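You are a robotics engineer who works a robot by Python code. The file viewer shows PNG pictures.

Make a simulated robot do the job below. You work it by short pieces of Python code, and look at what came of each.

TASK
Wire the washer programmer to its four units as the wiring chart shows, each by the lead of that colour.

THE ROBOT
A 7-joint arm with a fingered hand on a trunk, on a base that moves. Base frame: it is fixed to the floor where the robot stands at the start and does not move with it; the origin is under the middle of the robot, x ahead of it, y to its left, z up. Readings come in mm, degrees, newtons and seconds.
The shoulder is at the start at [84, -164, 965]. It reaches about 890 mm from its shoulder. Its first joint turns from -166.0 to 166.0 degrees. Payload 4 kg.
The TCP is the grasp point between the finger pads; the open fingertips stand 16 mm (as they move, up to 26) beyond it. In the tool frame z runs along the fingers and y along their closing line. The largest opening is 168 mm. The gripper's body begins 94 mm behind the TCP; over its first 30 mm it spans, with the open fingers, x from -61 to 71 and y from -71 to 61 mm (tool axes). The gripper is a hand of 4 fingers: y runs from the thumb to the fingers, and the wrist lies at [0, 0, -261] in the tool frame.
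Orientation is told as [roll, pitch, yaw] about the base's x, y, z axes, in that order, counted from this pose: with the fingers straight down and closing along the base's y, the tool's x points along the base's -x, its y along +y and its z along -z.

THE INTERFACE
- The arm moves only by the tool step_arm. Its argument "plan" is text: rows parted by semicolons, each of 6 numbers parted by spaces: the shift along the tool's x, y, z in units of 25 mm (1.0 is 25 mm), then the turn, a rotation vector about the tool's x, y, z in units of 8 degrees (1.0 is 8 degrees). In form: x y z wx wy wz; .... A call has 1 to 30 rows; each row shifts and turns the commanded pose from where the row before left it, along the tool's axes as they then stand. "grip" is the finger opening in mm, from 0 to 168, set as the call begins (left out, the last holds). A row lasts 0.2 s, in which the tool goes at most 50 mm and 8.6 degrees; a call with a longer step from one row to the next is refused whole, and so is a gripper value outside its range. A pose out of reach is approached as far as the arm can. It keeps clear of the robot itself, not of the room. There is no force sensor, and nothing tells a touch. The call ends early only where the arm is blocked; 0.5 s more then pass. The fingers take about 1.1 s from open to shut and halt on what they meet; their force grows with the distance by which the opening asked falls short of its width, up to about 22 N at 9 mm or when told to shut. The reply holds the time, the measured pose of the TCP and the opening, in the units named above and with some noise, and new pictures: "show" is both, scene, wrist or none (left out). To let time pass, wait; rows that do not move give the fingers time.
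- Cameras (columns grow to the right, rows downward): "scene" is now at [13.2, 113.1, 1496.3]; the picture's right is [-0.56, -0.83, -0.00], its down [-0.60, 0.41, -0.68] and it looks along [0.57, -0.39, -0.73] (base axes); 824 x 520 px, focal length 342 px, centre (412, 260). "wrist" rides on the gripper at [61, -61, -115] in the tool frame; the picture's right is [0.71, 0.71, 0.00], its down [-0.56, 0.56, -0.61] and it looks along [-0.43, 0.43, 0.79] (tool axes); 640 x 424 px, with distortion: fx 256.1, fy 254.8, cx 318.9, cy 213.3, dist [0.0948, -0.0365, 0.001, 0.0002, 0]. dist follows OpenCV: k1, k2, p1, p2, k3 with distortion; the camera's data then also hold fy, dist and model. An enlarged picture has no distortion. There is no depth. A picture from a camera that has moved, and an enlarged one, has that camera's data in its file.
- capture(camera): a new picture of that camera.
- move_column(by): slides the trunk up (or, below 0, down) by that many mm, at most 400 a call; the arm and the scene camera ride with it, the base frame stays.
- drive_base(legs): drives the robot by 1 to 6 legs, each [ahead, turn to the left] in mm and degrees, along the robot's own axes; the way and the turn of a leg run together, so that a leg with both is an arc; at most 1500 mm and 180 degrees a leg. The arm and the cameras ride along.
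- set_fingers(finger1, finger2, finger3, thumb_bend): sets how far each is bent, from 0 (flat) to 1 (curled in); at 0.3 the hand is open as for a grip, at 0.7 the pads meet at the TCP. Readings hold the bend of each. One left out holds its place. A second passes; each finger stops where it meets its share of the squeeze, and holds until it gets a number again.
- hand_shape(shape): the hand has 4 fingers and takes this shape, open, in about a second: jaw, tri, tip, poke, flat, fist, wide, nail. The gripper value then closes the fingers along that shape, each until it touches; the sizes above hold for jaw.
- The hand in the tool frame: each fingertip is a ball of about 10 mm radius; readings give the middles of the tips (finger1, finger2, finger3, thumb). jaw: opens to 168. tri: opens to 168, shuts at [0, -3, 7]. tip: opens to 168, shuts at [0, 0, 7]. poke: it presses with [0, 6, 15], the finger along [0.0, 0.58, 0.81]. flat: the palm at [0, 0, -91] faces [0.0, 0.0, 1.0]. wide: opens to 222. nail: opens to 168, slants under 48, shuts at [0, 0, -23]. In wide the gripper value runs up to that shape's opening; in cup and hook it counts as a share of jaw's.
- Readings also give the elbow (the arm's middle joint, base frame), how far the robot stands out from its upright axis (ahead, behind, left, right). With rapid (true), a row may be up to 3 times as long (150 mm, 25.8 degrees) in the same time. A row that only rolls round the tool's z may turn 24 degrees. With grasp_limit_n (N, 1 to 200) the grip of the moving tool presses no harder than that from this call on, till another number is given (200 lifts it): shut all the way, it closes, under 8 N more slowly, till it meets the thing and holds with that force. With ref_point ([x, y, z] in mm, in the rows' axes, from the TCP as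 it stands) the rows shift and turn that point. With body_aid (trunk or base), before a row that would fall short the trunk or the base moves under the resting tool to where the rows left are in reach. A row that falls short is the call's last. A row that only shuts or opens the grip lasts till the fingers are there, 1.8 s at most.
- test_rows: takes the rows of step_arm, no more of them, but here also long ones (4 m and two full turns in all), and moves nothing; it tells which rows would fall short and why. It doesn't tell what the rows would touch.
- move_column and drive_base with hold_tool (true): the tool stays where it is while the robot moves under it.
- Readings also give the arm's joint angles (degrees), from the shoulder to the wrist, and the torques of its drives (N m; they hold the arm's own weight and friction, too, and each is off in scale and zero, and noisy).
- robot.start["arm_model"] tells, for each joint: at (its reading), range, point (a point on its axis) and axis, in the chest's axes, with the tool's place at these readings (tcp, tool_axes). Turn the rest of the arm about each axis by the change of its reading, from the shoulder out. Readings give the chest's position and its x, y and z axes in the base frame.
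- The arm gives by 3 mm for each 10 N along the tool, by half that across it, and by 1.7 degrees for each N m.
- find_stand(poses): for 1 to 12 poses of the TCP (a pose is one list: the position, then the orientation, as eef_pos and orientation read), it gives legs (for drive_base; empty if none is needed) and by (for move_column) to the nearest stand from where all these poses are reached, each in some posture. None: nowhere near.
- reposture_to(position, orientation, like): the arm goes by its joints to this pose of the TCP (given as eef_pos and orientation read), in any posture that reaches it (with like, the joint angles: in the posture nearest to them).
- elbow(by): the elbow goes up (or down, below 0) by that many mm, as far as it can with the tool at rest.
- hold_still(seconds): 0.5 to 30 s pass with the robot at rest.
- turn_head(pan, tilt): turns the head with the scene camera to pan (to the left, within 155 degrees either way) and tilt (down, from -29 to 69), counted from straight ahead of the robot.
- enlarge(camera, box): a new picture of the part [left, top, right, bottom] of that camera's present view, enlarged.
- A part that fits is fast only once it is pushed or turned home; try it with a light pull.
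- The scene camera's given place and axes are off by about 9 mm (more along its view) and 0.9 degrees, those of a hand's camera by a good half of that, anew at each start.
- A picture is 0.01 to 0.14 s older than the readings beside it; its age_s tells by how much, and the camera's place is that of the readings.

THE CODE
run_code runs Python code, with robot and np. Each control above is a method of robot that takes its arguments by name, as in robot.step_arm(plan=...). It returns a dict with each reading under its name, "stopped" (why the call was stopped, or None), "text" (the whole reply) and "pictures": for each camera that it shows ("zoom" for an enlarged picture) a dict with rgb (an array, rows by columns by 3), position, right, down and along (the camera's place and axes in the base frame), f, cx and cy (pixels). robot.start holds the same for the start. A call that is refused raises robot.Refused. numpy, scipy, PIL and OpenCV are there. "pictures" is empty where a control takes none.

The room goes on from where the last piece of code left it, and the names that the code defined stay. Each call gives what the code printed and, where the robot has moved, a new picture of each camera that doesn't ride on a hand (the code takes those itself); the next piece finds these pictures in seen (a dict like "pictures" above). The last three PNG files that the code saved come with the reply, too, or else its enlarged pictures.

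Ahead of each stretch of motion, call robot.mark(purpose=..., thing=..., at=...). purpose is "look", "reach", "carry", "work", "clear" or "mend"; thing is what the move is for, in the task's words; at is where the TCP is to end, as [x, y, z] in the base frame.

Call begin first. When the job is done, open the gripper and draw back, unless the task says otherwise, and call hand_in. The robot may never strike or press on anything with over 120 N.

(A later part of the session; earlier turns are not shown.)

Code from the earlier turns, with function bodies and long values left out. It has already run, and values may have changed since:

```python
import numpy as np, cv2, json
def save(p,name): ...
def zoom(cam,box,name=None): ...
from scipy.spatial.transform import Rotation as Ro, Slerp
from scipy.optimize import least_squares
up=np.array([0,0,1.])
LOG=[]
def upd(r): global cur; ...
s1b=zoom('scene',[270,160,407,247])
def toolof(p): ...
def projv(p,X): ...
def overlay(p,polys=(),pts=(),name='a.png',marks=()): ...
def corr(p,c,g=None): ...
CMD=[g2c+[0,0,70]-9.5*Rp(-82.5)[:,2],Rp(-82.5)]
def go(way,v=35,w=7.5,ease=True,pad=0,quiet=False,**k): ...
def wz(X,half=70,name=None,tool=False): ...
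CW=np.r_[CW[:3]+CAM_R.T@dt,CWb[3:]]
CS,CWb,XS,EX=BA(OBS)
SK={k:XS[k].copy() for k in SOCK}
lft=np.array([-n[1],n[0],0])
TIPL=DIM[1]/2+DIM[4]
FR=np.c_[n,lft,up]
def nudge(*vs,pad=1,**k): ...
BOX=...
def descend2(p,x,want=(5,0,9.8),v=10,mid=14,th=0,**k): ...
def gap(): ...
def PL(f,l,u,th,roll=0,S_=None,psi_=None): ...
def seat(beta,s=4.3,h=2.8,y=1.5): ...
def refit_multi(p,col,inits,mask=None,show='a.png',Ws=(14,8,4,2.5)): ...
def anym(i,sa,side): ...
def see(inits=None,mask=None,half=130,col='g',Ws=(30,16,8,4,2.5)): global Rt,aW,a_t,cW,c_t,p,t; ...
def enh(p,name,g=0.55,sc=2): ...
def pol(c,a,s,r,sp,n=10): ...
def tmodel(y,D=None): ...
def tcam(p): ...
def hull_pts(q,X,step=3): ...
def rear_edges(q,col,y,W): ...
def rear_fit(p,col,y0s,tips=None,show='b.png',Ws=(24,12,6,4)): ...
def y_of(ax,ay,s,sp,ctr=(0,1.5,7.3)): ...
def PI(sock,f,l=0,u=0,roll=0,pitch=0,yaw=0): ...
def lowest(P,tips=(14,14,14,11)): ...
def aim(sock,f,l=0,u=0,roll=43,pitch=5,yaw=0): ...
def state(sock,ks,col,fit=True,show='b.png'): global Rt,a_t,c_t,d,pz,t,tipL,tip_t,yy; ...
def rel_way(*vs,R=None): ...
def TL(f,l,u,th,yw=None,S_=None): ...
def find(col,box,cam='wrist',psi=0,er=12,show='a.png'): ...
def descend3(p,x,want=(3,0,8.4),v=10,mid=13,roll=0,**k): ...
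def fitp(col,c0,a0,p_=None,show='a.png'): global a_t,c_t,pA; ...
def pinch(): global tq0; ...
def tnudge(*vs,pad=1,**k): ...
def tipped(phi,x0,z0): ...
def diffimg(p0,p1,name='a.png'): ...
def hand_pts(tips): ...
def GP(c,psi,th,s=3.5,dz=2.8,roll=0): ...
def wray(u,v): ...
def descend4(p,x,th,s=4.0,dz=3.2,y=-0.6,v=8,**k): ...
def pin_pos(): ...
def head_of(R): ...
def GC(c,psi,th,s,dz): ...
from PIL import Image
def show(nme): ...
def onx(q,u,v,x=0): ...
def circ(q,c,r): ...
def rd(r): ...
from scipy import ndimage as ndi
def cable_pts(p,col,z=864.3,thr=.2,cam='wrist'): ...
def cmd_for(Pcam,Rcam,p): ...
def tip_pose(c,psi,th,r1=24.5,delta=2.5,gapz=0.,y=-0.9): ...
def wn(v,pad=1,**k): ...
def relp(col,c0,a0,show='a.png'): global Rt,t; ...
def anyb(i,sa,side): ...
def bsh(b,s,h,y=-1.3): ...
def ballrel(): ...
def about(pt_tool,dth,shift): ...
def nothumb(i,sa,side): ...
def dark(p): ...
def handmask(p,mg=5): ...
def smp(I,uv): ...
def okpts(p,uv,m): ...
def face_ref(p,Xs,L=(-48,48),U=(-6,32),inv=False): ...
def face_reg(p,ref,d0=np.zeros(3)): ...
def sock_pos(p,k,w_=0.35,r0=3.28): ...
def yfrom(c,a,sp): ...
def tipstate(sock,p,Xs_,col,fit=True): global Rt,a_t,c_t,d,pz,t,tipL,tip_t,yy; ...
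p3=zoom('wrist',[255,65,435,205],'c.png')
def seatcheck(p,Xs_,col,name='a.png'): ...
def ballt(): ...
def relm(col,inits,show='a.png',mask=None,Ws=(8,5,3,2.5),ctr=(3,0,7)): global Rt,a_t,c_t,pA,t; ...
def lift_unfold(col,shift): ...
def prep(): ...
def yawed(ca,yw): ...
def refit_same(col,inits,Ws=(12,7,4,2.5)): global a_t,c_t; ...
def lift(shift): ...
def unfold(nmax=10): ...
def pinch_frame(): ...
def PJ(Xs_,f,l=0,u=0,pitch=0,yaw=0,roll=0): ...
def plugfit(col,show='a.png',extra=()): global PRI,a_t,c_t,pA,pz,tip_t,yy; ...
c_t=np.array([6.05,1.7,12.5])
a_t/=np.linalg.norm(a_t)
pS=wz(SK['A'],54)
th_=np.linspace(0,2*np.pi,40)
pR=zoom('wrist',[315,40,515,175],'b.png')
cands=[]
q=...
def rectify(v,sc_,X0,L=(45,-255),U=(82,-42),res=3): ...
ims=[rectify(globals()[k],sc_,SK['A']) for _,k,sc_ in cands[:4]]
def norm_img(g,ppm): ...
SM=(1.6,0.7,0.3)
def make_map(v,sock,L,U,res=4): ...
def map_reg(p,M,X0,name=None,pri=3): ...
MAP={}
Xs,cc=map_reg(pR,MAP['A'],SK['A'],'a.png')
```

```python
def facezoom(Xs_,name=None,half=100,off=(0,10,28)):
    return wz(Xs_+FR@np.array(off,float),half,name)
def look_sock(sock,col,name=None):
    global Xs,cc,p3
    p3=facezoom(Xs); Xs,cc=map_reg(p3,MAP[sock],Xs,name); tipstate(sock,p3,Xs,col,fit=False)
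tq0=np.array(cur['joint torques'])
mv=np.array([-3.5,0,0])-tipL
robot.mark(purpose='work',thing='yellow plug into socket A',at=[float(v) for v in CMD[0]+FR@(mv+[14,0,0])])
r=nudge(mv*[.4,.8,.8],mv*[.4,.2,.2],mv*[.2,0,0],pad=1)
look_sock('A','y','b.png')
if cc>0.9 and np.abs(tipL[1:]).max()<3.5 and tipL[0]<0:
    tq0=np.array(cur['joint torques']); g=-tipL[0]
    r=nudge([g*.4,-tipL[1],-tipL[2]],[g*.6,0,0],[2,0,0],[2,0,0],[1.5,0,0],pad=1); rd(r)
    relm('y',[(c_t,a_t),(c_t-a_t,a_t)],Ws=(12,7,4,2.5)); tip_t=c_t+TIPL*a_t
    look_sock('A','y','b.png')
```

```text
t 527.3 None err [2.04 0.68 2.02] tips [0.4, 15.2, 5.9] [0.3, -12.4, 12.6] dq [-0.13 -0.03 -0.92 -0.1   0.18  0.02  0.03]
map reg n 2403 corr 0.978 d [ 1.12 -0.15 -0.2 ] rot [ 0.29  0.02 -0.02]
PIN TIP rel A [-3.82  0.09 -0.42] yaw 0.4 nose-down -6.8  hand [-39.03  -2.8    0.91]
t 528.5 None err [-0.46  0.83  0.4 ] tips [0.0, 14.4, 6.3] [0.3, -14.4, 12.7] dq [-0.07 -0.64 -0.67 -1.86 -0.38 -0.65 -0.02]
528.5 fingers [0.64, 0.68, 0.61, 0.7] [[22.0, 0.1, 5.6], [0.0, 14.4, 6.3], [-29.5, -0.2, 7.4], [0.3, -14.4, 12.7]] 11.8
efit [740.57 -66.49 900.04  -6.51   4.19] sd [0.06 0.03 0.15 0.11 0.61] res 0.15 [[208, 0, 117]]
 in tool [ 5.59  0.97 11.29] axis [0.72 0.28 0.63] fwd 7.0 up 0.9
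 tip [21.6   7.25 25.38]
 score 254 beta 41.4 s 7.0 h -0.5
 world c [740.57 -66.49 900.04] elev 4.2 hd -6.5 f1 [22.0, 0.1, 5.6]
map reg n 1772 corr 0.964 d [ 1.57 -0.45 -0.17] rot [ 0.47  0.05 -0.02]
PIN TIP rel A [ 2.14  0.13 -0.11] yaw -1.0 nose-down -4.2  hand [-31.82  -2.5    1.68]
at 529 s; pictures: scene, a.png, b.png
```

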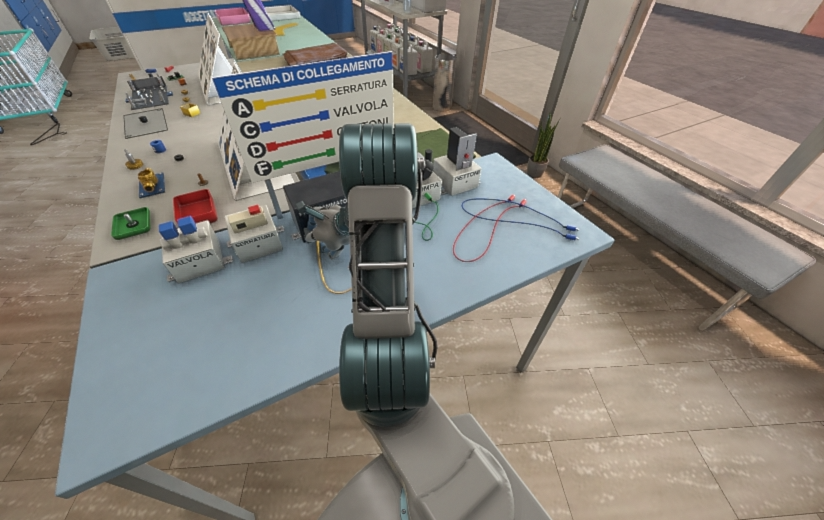

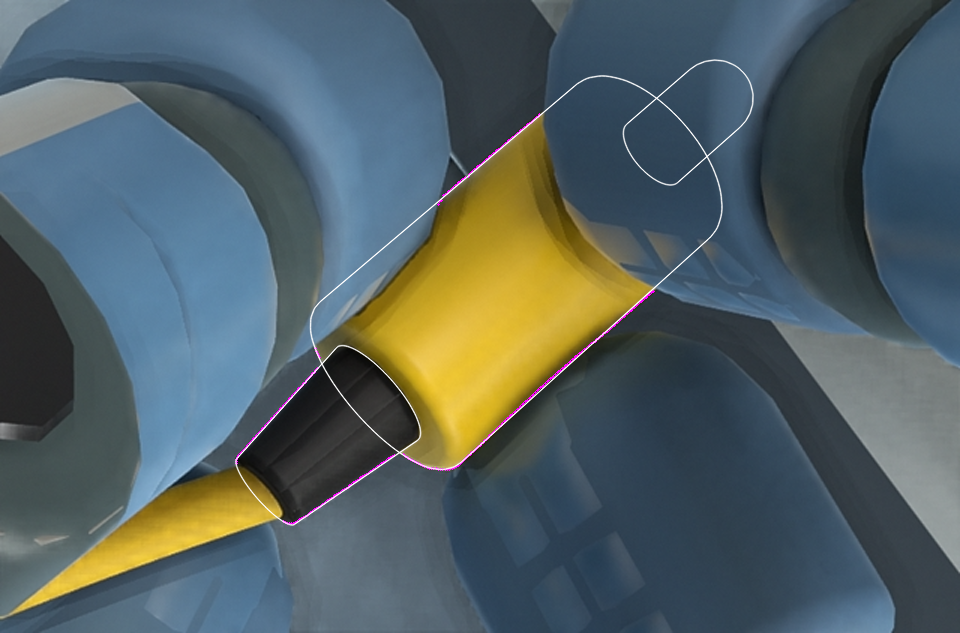

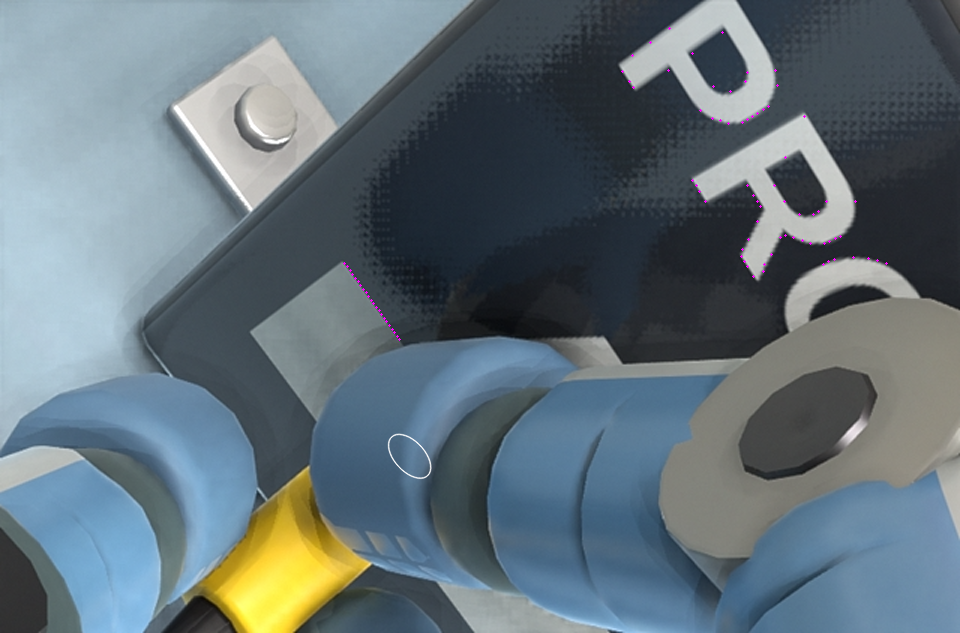

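```python
rd(cur)
print(CMD[0], Xs, c_t, a_t, tip_t, TIPL)
look_sock('A','y','b.png')
w=robot.capture(camera='wrist')['pictures']['wrist']; save(w,'c.png') if True else None
pz=wz([3,0,12],60,'a.png',tool=True)
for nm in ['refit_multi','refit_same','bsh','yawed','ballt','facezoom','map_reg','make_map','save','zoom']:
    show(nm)
```

```text
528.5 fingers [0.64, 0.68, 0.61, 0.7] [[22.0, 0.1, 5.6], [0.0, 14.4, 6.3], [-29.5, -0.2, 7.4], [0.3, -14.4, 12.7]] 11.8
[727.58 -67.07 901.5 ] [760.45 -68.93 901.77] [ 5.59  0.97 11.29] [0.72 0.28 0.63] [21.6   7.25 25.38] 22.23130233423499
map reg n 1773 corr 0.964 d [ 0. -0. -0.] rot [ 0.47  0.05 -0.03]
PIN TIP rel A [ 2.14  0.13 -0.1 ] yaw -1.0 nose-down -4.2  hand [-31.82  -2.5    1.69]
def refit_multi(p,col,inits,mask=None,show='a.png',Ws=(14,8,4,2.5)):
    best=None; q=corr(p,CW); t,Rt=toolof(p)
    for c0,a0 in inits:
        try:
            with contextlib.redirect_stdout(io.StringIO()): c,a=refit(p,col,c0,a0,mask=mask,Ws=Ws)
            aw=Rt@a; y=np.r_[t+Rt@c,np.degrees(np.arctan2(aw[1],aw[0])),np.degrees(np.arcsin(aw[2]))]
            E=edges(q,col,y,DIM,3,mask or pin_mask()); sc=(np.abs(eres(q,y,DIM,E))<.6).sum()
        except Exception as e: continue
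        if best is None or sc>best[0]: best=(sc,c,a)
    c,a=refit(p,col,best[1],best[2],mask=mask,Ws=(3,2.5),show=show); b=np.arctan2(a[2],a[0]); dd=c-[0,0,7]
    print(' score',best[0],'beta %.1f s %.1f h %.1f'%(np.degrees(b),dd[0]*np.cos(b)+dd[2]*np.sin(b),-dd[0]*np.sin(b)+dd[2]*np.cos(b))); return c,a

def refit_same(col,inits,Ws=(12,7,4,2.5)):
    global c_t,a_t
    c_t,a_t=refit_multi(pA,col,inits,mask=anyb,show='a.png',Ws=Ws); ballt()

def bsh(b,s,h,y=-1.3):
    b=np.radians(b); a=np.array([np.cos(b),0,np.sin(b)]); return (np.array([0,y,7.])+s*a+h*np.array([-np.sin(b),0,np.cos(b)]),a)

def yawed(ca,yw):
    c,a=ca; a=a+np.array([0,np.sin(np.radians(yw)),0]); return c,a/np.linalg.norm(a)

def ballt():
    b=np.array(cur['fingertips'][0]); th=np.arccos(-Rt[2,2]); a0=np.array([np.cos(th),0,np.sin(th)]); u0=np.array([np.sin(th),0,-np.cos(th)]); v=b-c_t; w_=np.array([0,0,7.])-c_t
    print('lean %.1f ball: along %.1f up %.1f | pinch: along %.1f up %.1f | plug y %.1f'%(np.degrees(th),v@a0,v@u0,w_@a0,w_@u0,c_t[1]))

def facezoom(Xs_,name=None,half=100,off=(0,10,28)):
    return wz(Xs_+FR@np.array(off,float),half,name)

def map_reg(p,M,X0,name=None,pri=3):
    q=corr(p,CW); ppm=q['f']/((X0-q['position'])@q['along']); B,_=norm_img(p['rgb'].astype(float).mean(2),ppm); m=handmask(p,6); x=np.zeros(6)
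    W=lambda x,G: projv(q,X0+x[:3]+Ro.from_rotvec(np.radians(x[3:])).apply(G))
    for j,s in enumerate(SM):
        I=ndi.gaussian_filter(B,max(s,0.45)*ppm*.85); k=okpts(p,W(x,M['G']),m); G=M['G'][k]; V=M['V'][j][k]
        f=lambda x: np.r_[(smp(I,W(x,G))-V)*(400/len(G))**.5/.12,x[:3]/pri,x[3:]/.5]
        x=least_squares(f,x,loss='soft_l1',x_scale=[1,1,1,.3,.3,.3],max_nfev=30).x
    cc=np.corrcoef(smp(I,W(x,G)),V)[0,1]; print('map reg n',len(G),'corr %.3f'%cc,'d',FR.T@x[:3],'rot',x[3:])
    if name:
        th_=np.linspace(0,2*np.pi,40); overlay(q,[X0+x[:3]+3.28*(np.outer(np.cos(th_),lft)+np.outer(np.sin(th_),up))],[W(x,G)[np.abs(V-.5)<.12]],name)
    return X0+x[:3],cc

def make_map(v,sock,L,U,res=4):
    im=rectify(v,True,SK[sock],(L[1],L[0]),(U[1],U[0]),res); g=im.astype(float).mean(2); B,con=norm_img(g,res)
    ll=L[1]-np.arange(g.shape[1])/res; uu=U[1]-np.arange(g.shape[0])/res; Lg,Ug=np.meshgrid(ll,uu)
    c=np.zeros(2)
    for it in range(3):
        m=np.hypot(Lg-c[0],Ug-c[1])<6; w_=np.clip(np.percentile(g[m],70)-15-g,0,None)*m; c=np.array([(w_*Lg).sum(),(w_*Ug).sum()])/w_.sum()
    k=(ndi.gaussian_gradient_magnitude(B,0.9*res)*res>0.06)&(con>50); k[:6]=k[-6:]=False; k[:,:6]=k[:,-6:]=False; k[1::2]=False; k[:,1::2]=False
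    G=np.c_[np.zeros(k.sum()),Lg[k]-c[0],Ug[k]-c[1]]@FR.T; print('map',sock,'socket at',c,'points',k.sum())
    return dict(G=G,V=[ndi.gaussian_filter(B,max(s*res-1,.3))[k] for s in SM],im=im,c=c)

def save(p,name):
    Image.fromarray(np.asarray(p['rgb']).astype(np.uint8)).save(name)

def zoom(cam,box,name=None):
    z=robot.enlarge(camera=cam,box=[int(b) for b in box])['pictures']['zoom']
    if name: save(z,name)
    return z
at 529 s; pictures: b.png, c.png, a.png
```

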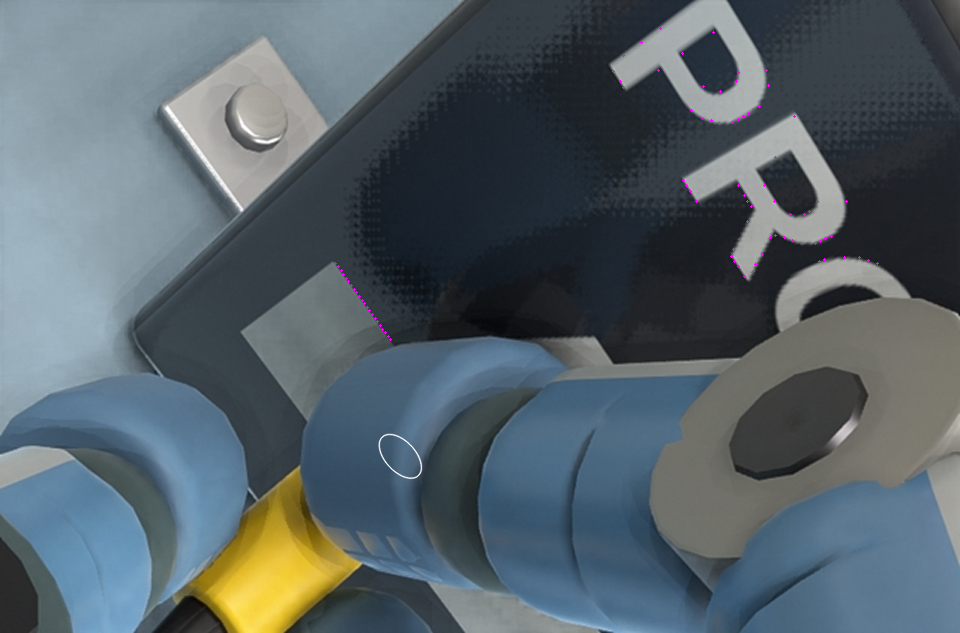

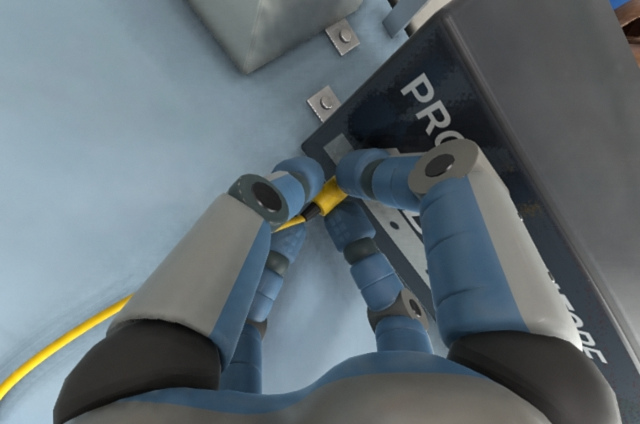

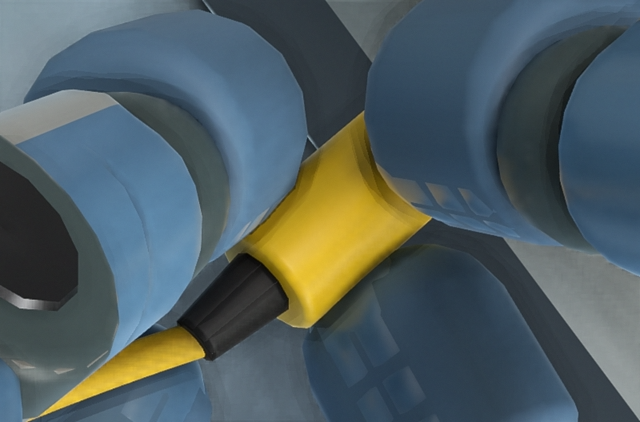

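```python
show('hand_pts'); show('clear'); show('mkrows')
ctr,e=pinch_frame(); print(ctr,e)
def rotplug(phi):
    ctr,e=pinch_frame(); Rr=Ro.from_rotvec(-e*np.radians(phi)); a=Rr.apply(a_t); c=ctr+Rr.apply(c_t-ctr); return c,a
c0_,a0_,tip0_=c_t.copy(),a_t.copy(),tip_t.copy()
for phi in (0,8,12,15,18):
    c_t,a_t=c0_,a0_
    c_t,a_t=rotplug(phi); tip_t=c_t+TIPL*a_t
    P=PJ(Xs,3.2); 
    T_=np.array(cur['fingertips'])
    print(phi,'a',a_t,'lean %.1f'%np.degrees(np.arccos(-P[1][2,2])),lowest(P),'f1',FR.T@(P[0]+P[1]@T_[0]-Xs),'f2',FR.T@(P[0]+P[1]@T_[1]-Xs),'th',FR.T@(P[0]+P[1]@T_[3]-Xs),'f3',FR.T@(P[0]+P[1]@T_[2]-Xs))
c_t,a_t,tip_t=c0_,a0_,tip0_
t,Rt=toolof(p3); print('now',[FR.T@(t+Rt@x-Xs) for x in T_], lowest((t,Rt)))
```

```text
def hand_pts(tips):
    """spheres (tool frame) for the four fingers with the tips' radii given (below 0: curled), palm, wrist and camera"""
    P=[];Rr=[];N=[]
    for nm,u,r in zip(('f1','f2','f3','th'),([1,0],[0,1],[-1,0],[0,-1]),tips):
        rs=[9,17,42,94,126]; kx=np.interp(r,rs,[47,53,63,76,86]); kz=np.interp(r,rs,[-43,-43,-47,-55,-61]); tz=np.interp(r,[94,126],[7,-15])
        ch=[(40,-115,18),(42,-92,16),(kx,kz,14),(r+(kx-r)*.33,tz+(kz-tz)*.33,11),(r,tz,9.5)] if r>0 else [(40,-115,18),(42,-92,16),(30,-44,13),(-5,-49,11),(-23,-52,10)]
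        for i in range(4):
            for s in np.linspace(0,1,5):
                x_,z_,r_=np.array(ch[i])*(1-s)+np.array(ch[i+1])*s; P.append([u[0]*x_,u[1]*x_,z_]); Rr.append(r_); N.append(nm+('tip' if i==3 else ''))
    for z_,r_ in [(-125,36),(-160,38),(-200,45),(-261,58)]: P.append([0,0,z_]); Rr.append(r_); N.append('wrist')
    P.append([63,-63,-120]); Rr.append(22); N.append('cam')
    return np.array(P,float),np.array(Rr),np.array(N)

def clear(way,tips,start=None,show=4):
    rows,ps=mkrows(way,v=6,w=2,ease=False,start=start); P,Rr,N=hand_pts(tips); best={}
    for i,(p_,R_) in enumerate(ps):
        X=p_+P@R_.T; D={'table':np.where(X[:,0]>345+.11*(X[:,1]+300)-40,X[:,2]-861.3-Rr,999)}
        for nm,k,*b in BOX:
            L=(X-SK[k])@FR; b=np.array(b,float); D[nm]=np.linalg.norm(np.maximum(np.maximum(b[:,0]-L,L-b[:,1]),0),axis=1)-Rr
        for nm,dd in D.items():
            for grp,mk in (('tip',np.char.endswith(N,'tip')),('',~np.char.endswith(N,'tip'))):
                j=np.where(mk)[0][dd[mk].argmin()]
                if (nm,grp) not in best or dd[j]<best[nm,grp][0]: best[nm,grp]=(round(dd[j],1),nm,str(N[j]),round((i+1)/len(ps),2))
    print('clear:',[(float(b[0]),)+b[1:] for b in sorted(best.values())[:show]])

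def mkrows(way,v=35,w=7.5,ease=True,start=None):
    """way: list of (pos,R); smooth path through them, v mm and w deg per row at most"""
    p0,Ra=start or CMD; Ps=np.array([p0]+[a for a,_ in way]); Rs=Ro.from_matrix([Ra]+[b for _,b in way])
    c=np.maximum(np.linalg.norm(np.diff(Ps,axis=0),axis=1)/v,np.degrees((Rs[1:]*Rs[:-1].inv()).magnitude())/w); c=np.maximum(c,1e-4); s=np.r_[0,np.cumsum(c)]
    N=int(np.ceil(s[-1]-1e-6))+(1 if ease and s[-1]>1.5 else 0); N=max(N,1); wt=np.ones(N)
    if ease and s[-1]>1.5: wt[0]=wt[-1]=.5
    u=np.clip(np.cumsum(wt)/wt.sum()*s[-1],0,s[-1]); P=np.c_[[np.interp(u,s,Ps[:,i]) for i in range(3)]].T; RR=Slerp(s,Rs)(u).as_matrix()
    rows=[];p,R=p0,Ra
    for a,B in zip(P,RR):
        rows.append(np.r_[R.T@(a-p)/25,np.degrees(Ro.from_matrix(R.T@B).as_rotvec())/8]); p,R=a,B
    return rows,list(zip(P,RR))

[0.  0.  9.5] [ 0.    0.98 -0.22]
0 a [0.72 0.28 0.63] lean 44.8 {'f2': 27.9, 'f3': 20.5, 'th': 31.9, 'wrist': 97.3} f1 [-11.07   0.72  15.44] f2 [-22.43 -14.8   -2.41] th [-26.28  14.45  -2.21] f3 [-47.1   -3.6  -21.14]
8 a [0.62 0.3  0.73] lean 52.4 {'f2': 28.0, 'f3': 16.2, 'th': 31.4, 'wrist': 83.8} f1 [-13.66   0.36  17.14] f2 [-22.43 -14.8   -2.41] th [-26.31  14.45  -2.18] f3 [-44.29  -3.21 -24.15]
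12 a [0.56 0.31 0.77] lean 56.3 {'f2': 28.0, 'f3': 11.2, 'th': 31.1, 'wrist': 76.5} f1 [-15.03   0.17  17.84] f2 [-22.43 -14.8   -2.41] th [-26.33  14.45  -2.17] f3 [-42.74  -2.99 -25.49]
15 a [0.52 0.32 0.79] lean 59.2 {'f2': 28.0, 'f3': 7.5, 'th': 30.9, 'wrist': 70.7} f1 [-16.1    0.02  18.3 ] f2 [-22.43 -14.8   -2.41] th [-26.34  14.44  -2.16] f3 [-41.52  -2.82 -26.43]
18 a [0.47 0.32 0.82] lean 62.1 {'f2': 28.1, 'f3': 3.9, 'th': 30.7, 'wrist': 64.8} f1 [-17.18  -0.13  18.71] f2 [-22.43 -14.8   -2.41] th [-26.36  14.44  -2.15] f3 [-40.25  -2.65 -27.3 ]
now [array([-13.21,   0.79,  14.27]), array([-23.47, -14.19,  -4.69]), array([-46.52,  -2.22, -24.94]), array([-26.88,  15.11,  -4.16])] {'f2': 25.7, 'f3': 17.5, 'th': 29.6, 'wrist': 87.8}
at 529 s; pictures: none, as the robot has not moved
```

```python
c_t,a_t=rotplug(12); tip_t=c_t+TIPL*a_t
P=PJ(Xs,3.6); W_=cmd_for(*P,p3)
print(FR.T@(W_[0]-CMD[0]))
r=go([W_],v=2,w=3,pad=1); print('dq',np.array(r['joint torques'])-tq0, 'err',FR.T@(np.array(r['eef_pos'])-CMD[0]))
rd(cur)
relm('y',[(c_t,a_t),(c0_,a0_),((c_t+c0_)/2,(a_t+a0_)/np.linalg.norm(a_t+a0_))],Ws=(10,6,4,2.5)); tip_t=c_t+TIPL*a_t
look_sock('A','y','b.png')
```

```text
[ 0.48 -0.78  1.17]
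t 529.6 err [1.52 0.89 1.43] [-0.11  0.55 -0.44] q [-1.2, 35.2, 36.2, 120.6, -41.5, -15.5, 50.9] 
 bend [0.64, 0.68, 0.61, 0.7] tips [0.0, 14.4, 6.3] [0.3, -14.4, 12.7] chest z 1089.9
dq [-0.42 -0.51 -0.53 -0.9  -0.88 -0.65 -0.04] err [1.42 1.04 1.43]
529.6 fingers [0.64, 0.68, 0.61, 0.7] [[22.0, 0.1, 5.6], [0.0, 14.4, 6.3], [-29.5, -0.2, 7.4], [0.3, -14.4, 12.7]] 11.8
efit [739.27 -66.2  902.92  -5.77   0.5 ] sd [0.08 0.03 0.14 0.07 0.34] res 0.22 [[205, 0, 95]]
 in tool [ 4.64  0.06 10.04] axis [0.57 0.31 0.76] fwd 5.4 up 1.1
 tip [17.33  6.93 26.95]
 score 232 beta 53.1 s 5.2 h -1.9
 world c [739.27 -66.2  902.92] elev 0.5 hd -5.8 f1 [22.0, 0.1, 5.6]
map reg n 1866 corr 0.972 d [-1.4   0.48  0.79] rot [ 0.41 -0.36  0.16]
PIN TIP rel A [2.27 0.1  0.57] yaw -0.2 nose-down -0.5  hand [-30.3   -3.34   2.16]
at 530 s; pictures: scene, a.png, b.png
```

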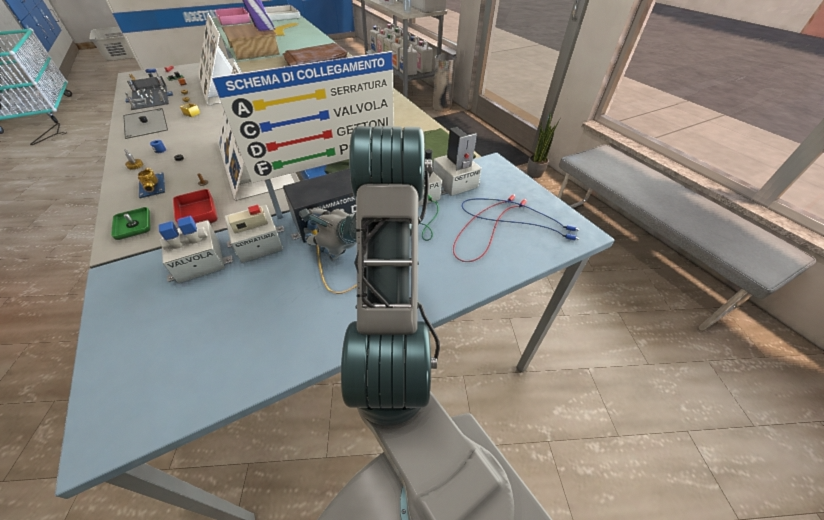

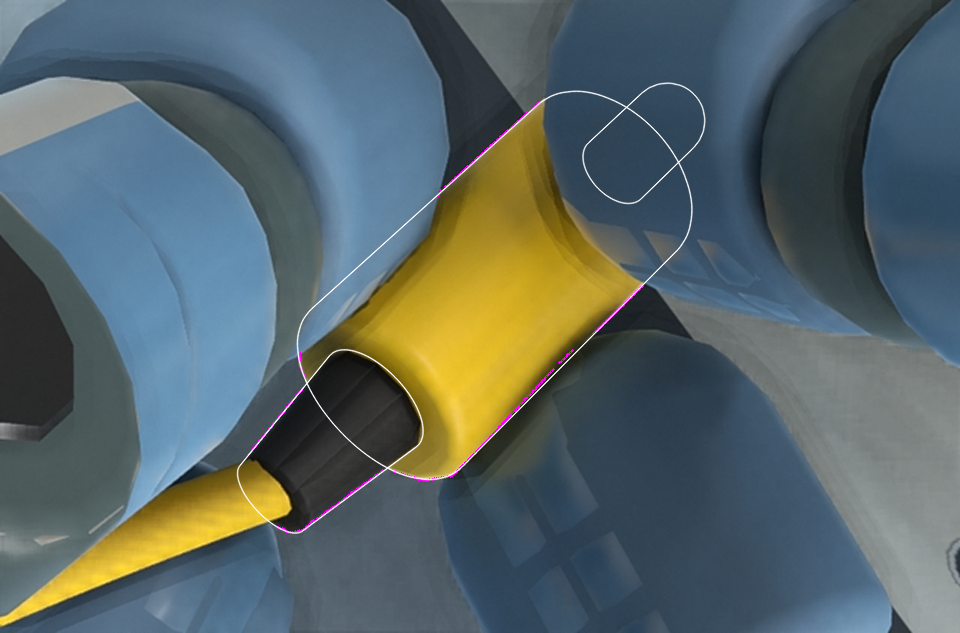

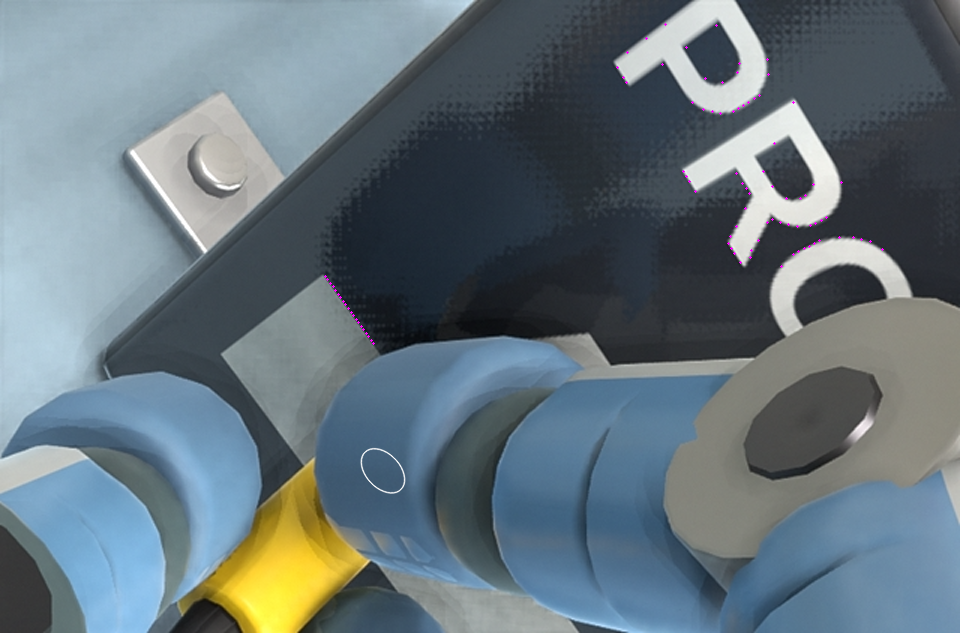

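```python
r=upd(robot.set_fingers(finger3=0.665)); rd(r)
if abs(r['fingertips'][2][0])>21:
    r=upd(robot.set_fingers(finger3=0.665)); rd(r)
relm('y',[(c_t,a_t)],Ws=(8,5,3,2.5)); tip_t=c_t+TIPL*a_t
look_sock('A','y')
```

```text
530.5 fingers [0.64, 0.68, 0.63, 0.7] [[22.0, 0.1, 5.6], [-0.2, 14.3, 4.9], [-23.1, 0.0, 6.6], [0.3, -14.4, 12.7]] 12.3
531.4 fingers [0.64, 0.69, 0.66, 0.7] [[22.0, 0.1, 5.6], [-0.2, 14.3, 4.9], [-17.5, -0.1, 7.1], [0.4, -13.7, 14.5]] 12.4
efit [738.95 -65.52 903.52  -6.59  -0.9 ] sd [0.08 0.03 0.11 0.08 0.42] res 0.2 [[200, 0, 46]]
 in tool [ 4.78 -0.53  9.56] axis [0.55 0.33 0.77] fwd 5.2 up 1.6
 tip [16.98  6.72 26.67]
 score 183 beta 54.5 s 4.9 h -2.4
 world c [738.95 -65.52 903.52] elev -0.9 hd -6.6 f1 [22.0, 0.1, 5.6]
map reg n 1824 corr 0.967 d [-0.14  0.31 -0.57] rot [ 0.35 -0.1   0.23]
PIN TIP rel A [2.03 0.12 1.19] yaw -1.0 nose-down 0.9  hand [-30.05  -3.41   2.86]
at 531 s; pictures: scene, a.png
```

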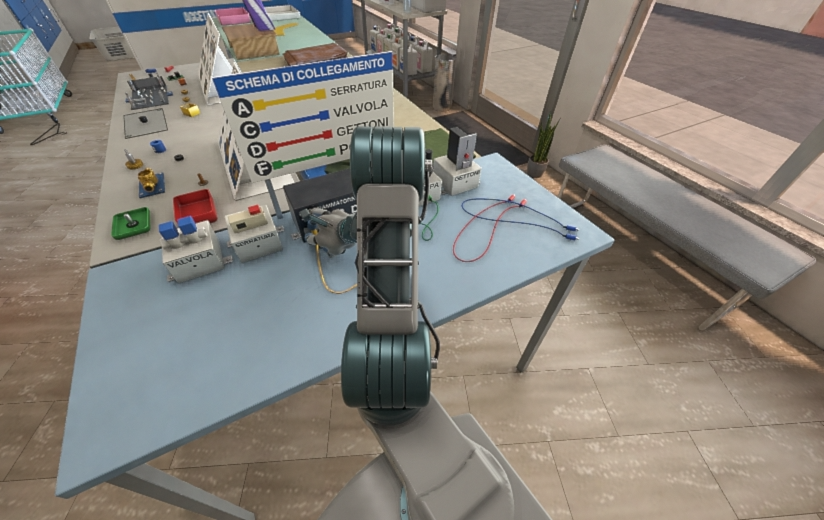

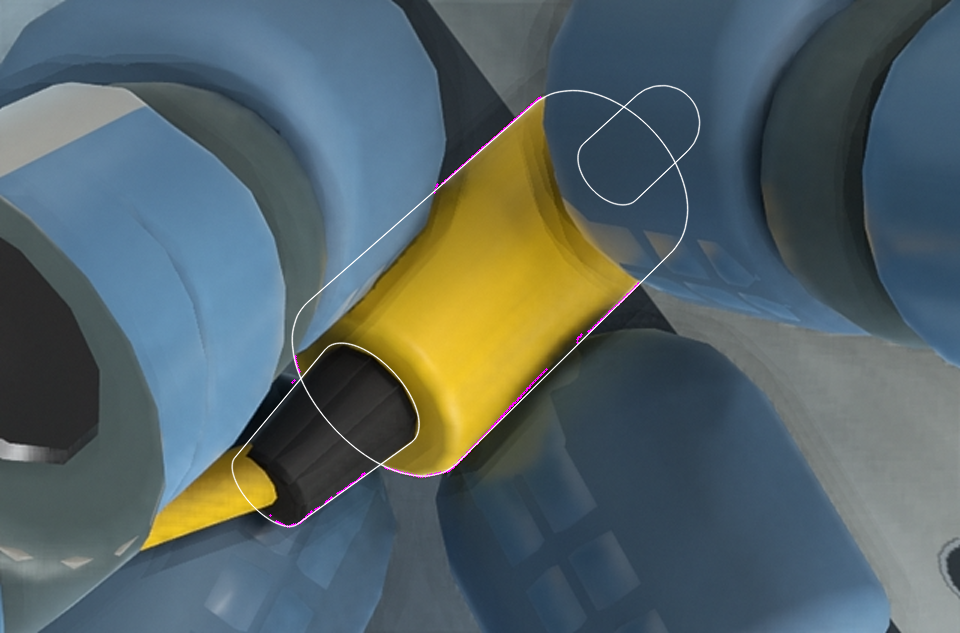

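```python
r=upd(robot.set_fingers(finger1=0.675,finger3=0.68)); rd(r)
relm('y',[(c_t,a_t)],Ws=(8,5,3,2.5)); tip_t=c_t+TIPL*a_t
look_sock('A','y'); print('dq',np.array(r['joint torques'])-tq0, 'err',FR.T@(np.array(r['eef_pos'])-CMD[0]))
```

```text
532.7 fingers [0.66, 0.69, 0.66, 0.7] [[18.0, 1.0, 8.0], [-0.2, 14.3, 4.9], [-16.6, 0.7, 8.2], [0.4, -13.7, 14.5]] 8.5
efit [739.75 -64.01 904.41  -7.46  -2.68] sd [0.09 0.03 0.15 0.07 0.41] res 0.24 [[136, 0, 69]]
 in tool [ 4.72 -0.66  9.71] axis [0.52 0.34 0.78] fwd 5.3 up 1.4
 tip [16.3   6.97 27.09]
 score 130 beta 56.3 s 4.9 h -2.4
 world c [739.75 -64.01 904.41] elev -2.7 hd -7.5 f1 [18.0, 1.0, 8.0]
map reg n 1967 corr 0.966 d [0.56 1.25 0.65] rot [ 0.35 -0.06  0.08]
PIN TIP rel A [2.09 0.11 0.74] yaw -1.9 nose-down 2.7  hand [-30.01  -3.25   3.22]
dq [-0.33 -0.48 -0.26 -0.54 -0.5  -0.39  0.  ] err [1.51 1.15 1.53]
at 533 s; pictures: scene, a.png
```

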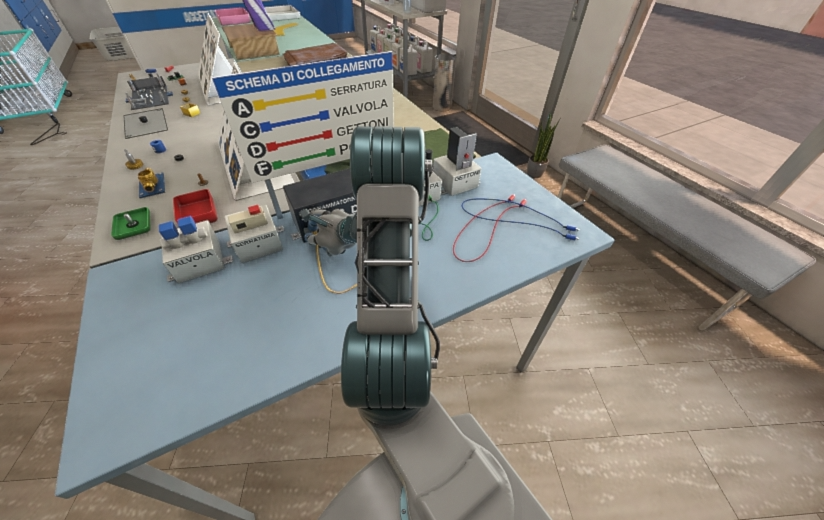

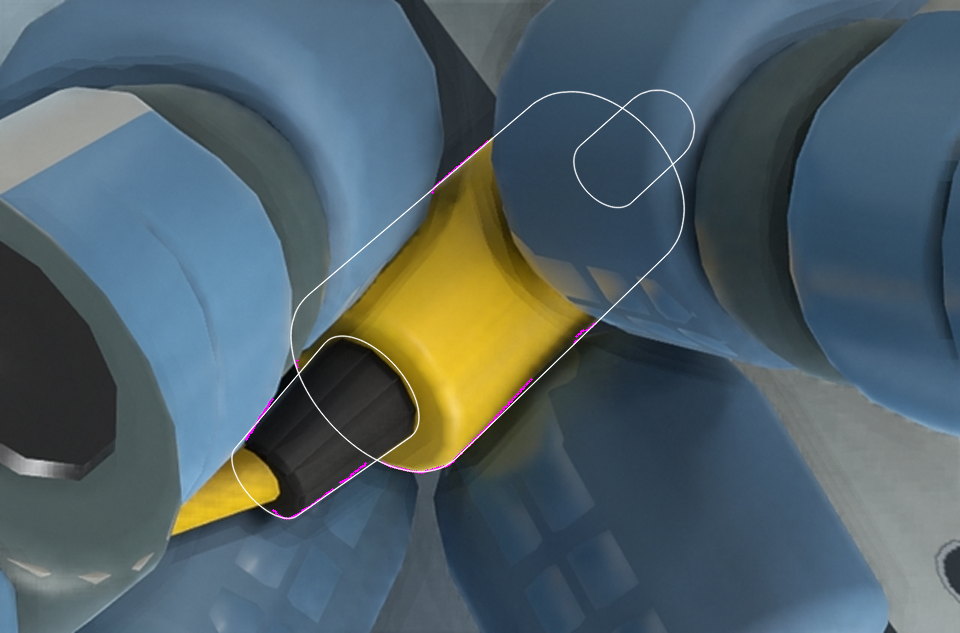

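```python
print(BOX)
for L_ in LOG:
    p_=np.array(L_['eef_pos']); d_=FR.T@(p_-SK['P'])
    if np.linalg.norm(d_)<70:
        print(L_['clock'],np.round(d_,1),np.round(L_['orientation'],1),L_['fingertips'][0],L_['fingertips'][2],L_['joint torques'])
t,Rt=toolof(p3); T_=np.array(cur['fingertips']); print('now',[FR.T@(t+Rt@x-Xs) for x in T_], lowest((t,Rt)), FR.T@(Xs-SK['A']))
```

```text
[('prog', 'F', (0, 115), (-34, 245), (-40, 79)), ('P', 'P', (0, 95), (-58, 58), (-40, 39)), ('G', 'G', (0, 95), (-58, 58), (-40, 39)), ('S', 'S', (0, 95), (-58, 58), (-40, 39)), ('V', 'V', (0, 95), (-58, 58), (-40, 39)), ('pump', 'P', (18, 100), (-40, 36), (39, 110)), ('inlet', 'P', (-2, 20), (-14, 14), (59, 87)), ('coin', 'G', (15, 70), (-31, 31), (39, 152)), ('coil', 'V', (15, 75), (-40, 40), (39, 104)), ('lock', 'S', (10, 80), (-40, 40), (39, 88)), ('chart', 'D', (115, 140), (-140, 300), (90, 420))]
31.5 [-41.9  19.    3.4] [  51.7   36.1 -161.2] [123.7, -0.3, -12.7] [23.3, 0.7, -52.2] [0.28, 0.62, -14.58, -4.76, 0.73, -1.38, 0.04]
32.5 [-35.2  18.2   5.2] [  51.7   36.1 -161.2] [123.7, -0.3, -12.7] [23.3, 0.7, -52.2] [0.2, 0.4, -14.43, -5.23, 0.68, -1.41, 0.02]
33.6 [-29.8  17.4   6.4] [  51.8   36.1 -161.1] [123.7, -0.3, -12.7] [23.3, 0.7, -52.2] [0.77, 0.55, -14.23, -5.36, 0.54, -1.28, -0.06]
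34.7 [-29.7  17.2   6.2] [  51.8   36.1 -161.1] [123.7, -0.3, -12.7] [23.3, 0.7, -52.2] [0.33, 0.6, -14.55, -5.13, 0.6, -1.35, 0.01]
114.2 [-39.    6.5   6.9] [  48.2   31.  -153.2] [127.5, -0.1, -16.0] [23.3, 0.7, -52.2] [-0.05, 0.97, -15.12, -5.33, -0.23, -1.42, 0.02]
115.5 [-39.2   6.4   6.9] [  48.2   31.  -153.2] [125.9, 0.4, -14.1] [23.3, 0.7, -52.2] [0.52, 0.62, -14.82, -5.68, -0.2, -1.31, 0.01]
116.7 [-39.1   6.4   6.9] [  48.2   31.  -153.2] [131.2, 1.2, -18.4] [23.3, 0.7, -52.2] [0.44, 0.61, -14.88, -5.58, -0.19, -1.32, 0.02]
324.5 [-56.7  38.1 -13.6] [  0.6  53.1 105.6] [30.2, 0.0, 5.5] [24.3, 0.3, -52.0] [0.63, 0.61, -15.96, -4.91, 1.26, -1.11, -0.01]
458.8 [-55.8   0.5   9.1] [  0.   56.4 174.9] [14.4, -0.1, 8.7] [-16.3, 0.0, 7.7] [0.85, 0.98, -15.04, -4.75, -1.58, -1.11, -0.02]
459.7 [-42.6   4.1   6.3] [ -0.3  56.5 174.6] [14.4, -0.1, 8.7] [-16.3, 0.0, 7.7] [-0.05, 0.56, -15.68, -5.01, -1.35, -1.14, -0.03]
461.2 [-34.8   2.7   5.3] [ -0.4  56.5 174.4] [14.4, -0.1, 8.7] [-16.9, 0.4, 9.5] [-0.61, -1.05, -15.89, -6.54, -1.5, -1.73, 0.04]
462.0 [-33.    3.3   6.2] [ -0.6  56.1 174.1] [14.4, -0.2, 8.9] [-16.9, 0.4, 9.5] [-2.7, -2.32, -16.49, -7.36, -2.29, -2.22, -0.02]
462.9 [-26.6   2.7   7.2] [ -0.6  56.1 174.1] [14.2, -0.3, 7.7] [-17.5, -0.5, 8.6] [-3.83, -3.1, -17.15, -7.99, -2.28, -2.8, -0.05]
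463.7 [-23.5   3.7   6.5] [ -0.7  56.1 174. ] [11.8, 0.4, 7.2] [-19.2, -0.1, 9.1] [-3.37, -3.38, -16.26, -8.61, -1.97, -3.02, -0.05]
464.6 [-24.8   3.9   7.3] [  0.   56.8 174.7] [11.9, 0.2, 7.6] [-19.2, -0.1, 9.1] [-0.79, -0.65, -13.56, -4.31, -1.31, -0.38, -0.05]
465.0 [-24.5   3.9   7.3] [ -0.1  56.7 174.6] [12.1, 0.1, 7.5] [-19.2, -0.1, 9.1] [-0.82, -1.63, -14.25, -4.88, -1.48, -0.72, 0.0]
466.3 [-24.7   5.7   6.9] [ -0.1  56.5 174.6] [12.2, -0.2, 7.1] [-26.3, 0.0, 9.7] [1.0, 1.12, -14.34, -4.56, -0.76, -0.77, -0.06]
467.6 [-63.6   4.7   9.3] [ -0.1  56.5 174.5] [16.0, -0.6, 6.7] [-29.7, 0.3, 6.8] [0.95, 0.09, -14.44, -5.1, -1.47, -0.87, 0.02]
now [array([-13.43,  -0.2 ,  13.46]), array([-21.98, -15.2 ,  -1.36]), array([-32.85,  -2.62, -15.08]), array([-22.86,  14.35,  -2.9 ])] {'f2': 29.3, 'f3': 12.5, 'th': 32.3, 'wrist': 77.9} [-0.1   2.22  1.74]
at 533 s; pictures: none, as the robot has not moved
```

```python
r=nudge([0.8,-0.5,-0.6],pad=0,grasp_limit_n=200)
r=upd(robot.set_fingers(finger1=0.72,finger3=0.72)); rd(r)
relm('y',[(c_t,a_t),(c_t+1.5*a_t,a_t)],Ws=(8,5,3,2.5)); tip_t=c_t+TIPL*a_t
look_sock('A','y'); print('dq',np.array(r['joint torques'])-tq0, 'err',FR.T@(np.array(r['eef_pos'])-CMD[0]))
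def fstate():
    t,Rt=toolof(p3); T_=np.array(cur['fingertips']); print('fingers rel socket',[np.round(FR.T@(t+Rt@x-Xs),1) for x in T_], lowest((t,Rt)))
fstate()
```

```text
t 533.4 None err [-0.6   0.71  4.33] tips [0.0, 13.1, 5.0] [0.4, -13.7, 14.5] dq [ 0.04 -0.26  0.73 -0.04  0.   -0.14  0.02]
534.3 fingers [0.66, 0.69, 0.67, 0.7] [[17.2, -0.6, 7.6], [0.0, 13.1, 5.0], [-14.8, 0.5, 8.3], [0.5, -12.7, 14.3]] 7.6
efit [740.35 -65.33 904.43  -7.67  -5.87] sd [0.12 0.05 0.2  0.11 0.6 ] res 0.24 [[104, 0, 25]]
 in tool [ 4.53 -1.05  9.75] axis [0.47 0.35 0.81] fwd 5.1 up 1.3
 tip [14.92  6.82 27.76]
 score 98 beta 60.0 s 4.6 h -2.5
 world c [740.35 -65.33 904.43] elev -5.9 hd -7.7 f1 [17.2, -0.6, 7.6]
map reg n 2054 corr 0.958 d [ 0.58 -1.28 -1.03] rot [ 0.41 -0.05  0.13]
PIN TIP rel A [2.14 0.06 0.55] yaw -2.1 nose-down 5.9  hand [-29.67  -3.61   4.34]
dq [-0.53 -0.6   1.47 -0.09  0.35  0.01  0.07] err [-0.93  0.98  4.53]
fingers rel socket [array([-14.4,   0.8,  14.4]), array([-21.8, -14.4,   0. ]), array([-31.4,  -2.6, -12.5]), array([-22.3,  13. ,  -1.6])] {'f2': 29.4, 'f3': 12.2, 'th': 32.4, 'wrist': 77.4}
at 534 s; pictures: scene, a.png
```

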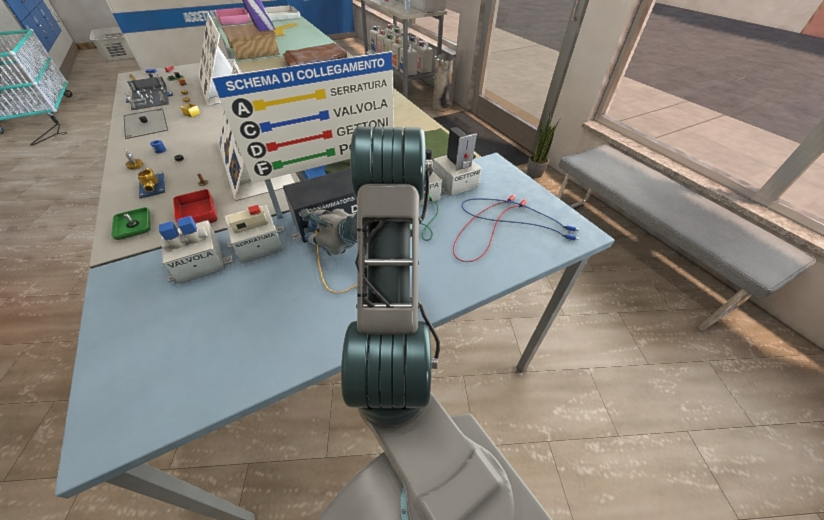

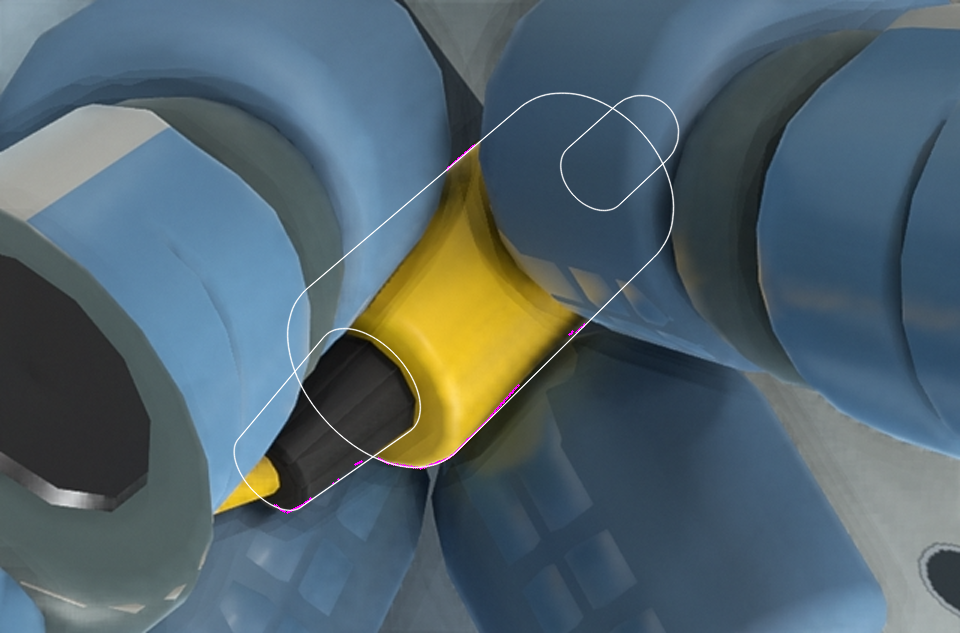

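```python
P=PJ(Xs,2.14,l=0.06,u=0.55,pitch=2.4,yaw=-0.3); print(lowest(P), np.degrees(np.arccos(-P[1][2,2])))
W_=cmd_for(*P,p3); W_=(W_[0]+FR@[4,0,2.3],W_[1]); print(FR.T@(W_[0]-CMD[0]))
r=go([W_],v=2.5,w=2,pad=1,quiet=True); rd(r)
relm('y',[(c_t,a_t),(c_t-1.5*a_t,a_t)],Ws=(8,5,3,2.5)); tip_t=c_t+TIPL*a_t
look_sock('A','y'); print('dq',np.array(r['joint torques'])-tq0, 'err',FR.T@(np.array(r['eef_pos'])-CMD[0])); fstate()
```

```text
{'f2': 26.9, 'f3': 4.7, 'th': 31.2, 'wrist': 65.4} 61.70452237693309
[ 3.94 -1.03 -0.03]
535.6 fingers [0.66, 0.69, 0.67, 0.7] [[17.2, -0.6, 7.6], [0.0, 13.1, 5.0], [-14.8, 0.5, 8.3], [0.5, -12.7, 14.3]] 7.1
efit [740.34 -65.72 903.9   -6.56  -5.48] sd [0.15 0.04 0.22 0.08 0.29] res 0.16 [[96, 0, 22]]
 in tool [ 3.82 -1.71  8.71] axis [0.42 0.38 0.83] fwd 3.9 up 1.5
 tip [13.07  6.64 27.12]
 score 99 beta 63.3 s 3.2 h -2.6
 world c [740.34 -65.72 903.9 ] elev -5.5 hd -6.6 f1 [17.2, -0.6, 7.6]
map reg n 2168 corr 0.951 d [-1.01  0.07 -0.47] rot [ 0.55 -0.29 -0.11]
PIN TIP rel A [3.2  0.03 0.63] yaw -1.0 nose-down 5.5  hand [-27.16  -4.61   3.28]
dq [ 0.02 -0.4  -0.13 -0.54 -0.3  -0.62  0.  ] err [-0.97  0.08  3.56]
fingers rel socket [array([-12.7,  -0.7,  14.7]), array([-18.7, -14.8,  -1.3]), array([-27.8,  -2.3, -13.5]), array([-19.9,  12.6,  -0.9])] {'f2': 27.7, 'f3': 5.4, 'th': 32.0, 'wrist': 66.0}
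at 536 s; pictures: scene, a.png
```

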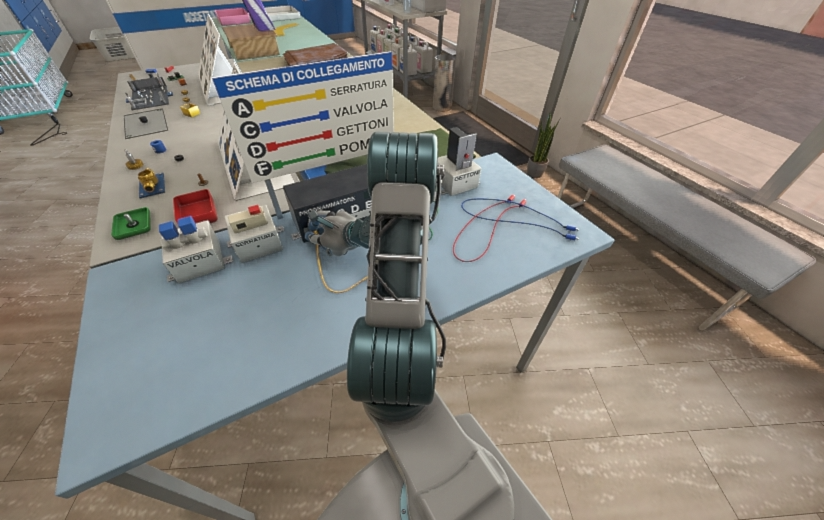

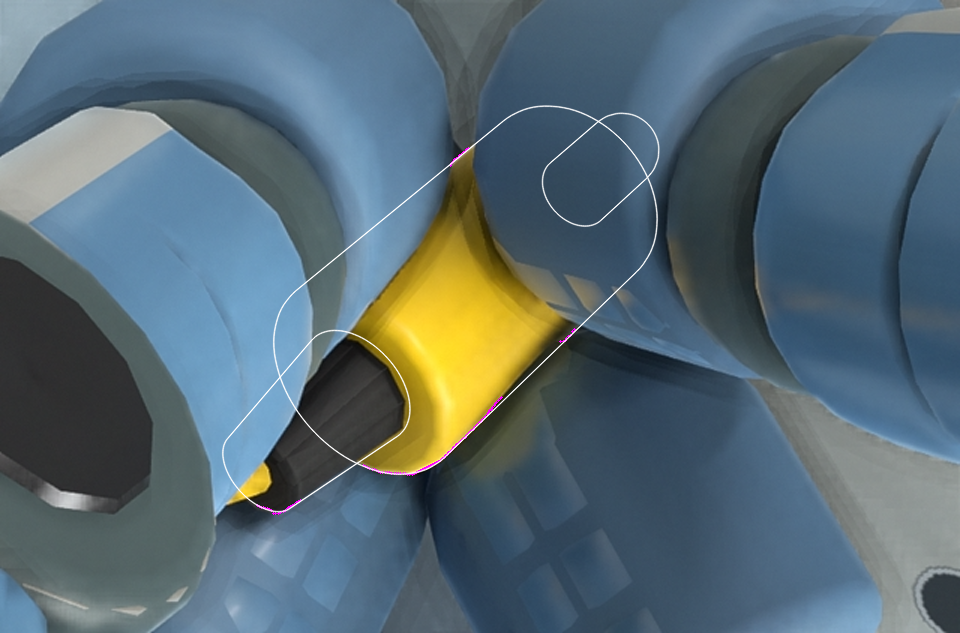

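```python
r=nudge([4.5,0.2,0.3],[4.5,0.2,0.2],pad=0); rd(r)
relm('y',[(c_t,a_t),(c_t-1.5*a_t,a_t),(c_t-3*a_t,a_t)],Ws=(10,6,3,2.5)); tip_t=c_t+TIPL*a_t
look_sock('A','y'); fstate()
```

```text
t 536.5 None err [-3.69  0.19  3.26] tips [-0.5, 12.5, 4.7] [-0.3, -11.7, 14.2] dq [-1.37 -0.96  0.2  -2.19  0.13 -1.32  0.04]
536.5 fingers [0.68, 0.69, 0.66, 0.7] [[12.6, 0.4, 5.9], [-0.5, 12.5, 4.7], [-16.2, -0.3, 8.8], [-0.3, -11.7, 14.2]] 4.8
efit [739.79 -64.73 910.16  -7.22  -6.86] sd [1.69 0.61 3.06 0.33 2.26] res 0.11 [[95, 0, 15]]
 in tool [ 2.88 -5.58  1.97] axis [0.39 0.39 0.83] fwd -1.5 up 5.6
 tip [11.64  3.07 20.48]
 score 97 beta 64.7 s -3.3 h -4.8
 world c [739.79 -64.73 910.16] elev -6.9 hd -7.2 f1 [12.6, 0.4, 5.9]
map reg n 1983 corr 0.936 d [ 0.4  -0.15  1.65] rot [ 0.41  0.09 -0.11]
PIN TIP rel A [2.1  0.86 4.71] yaw -1.7 nose-down 6.9  hand [-21.05  -4.47   4.84]
fingers rel socket [array([-9.9, -2.3, 12.9]), array([-13.3, -14.2,   0. ]), array([-22.3,  -1.2, -13.3]), array([-14. ,  11.8,  -0.1])] {'f2': 30.9, 'f3': 8.5, 'th': 35.2, 'wrist': 69.1}
at 536 s; pictures: scene, a.png
```

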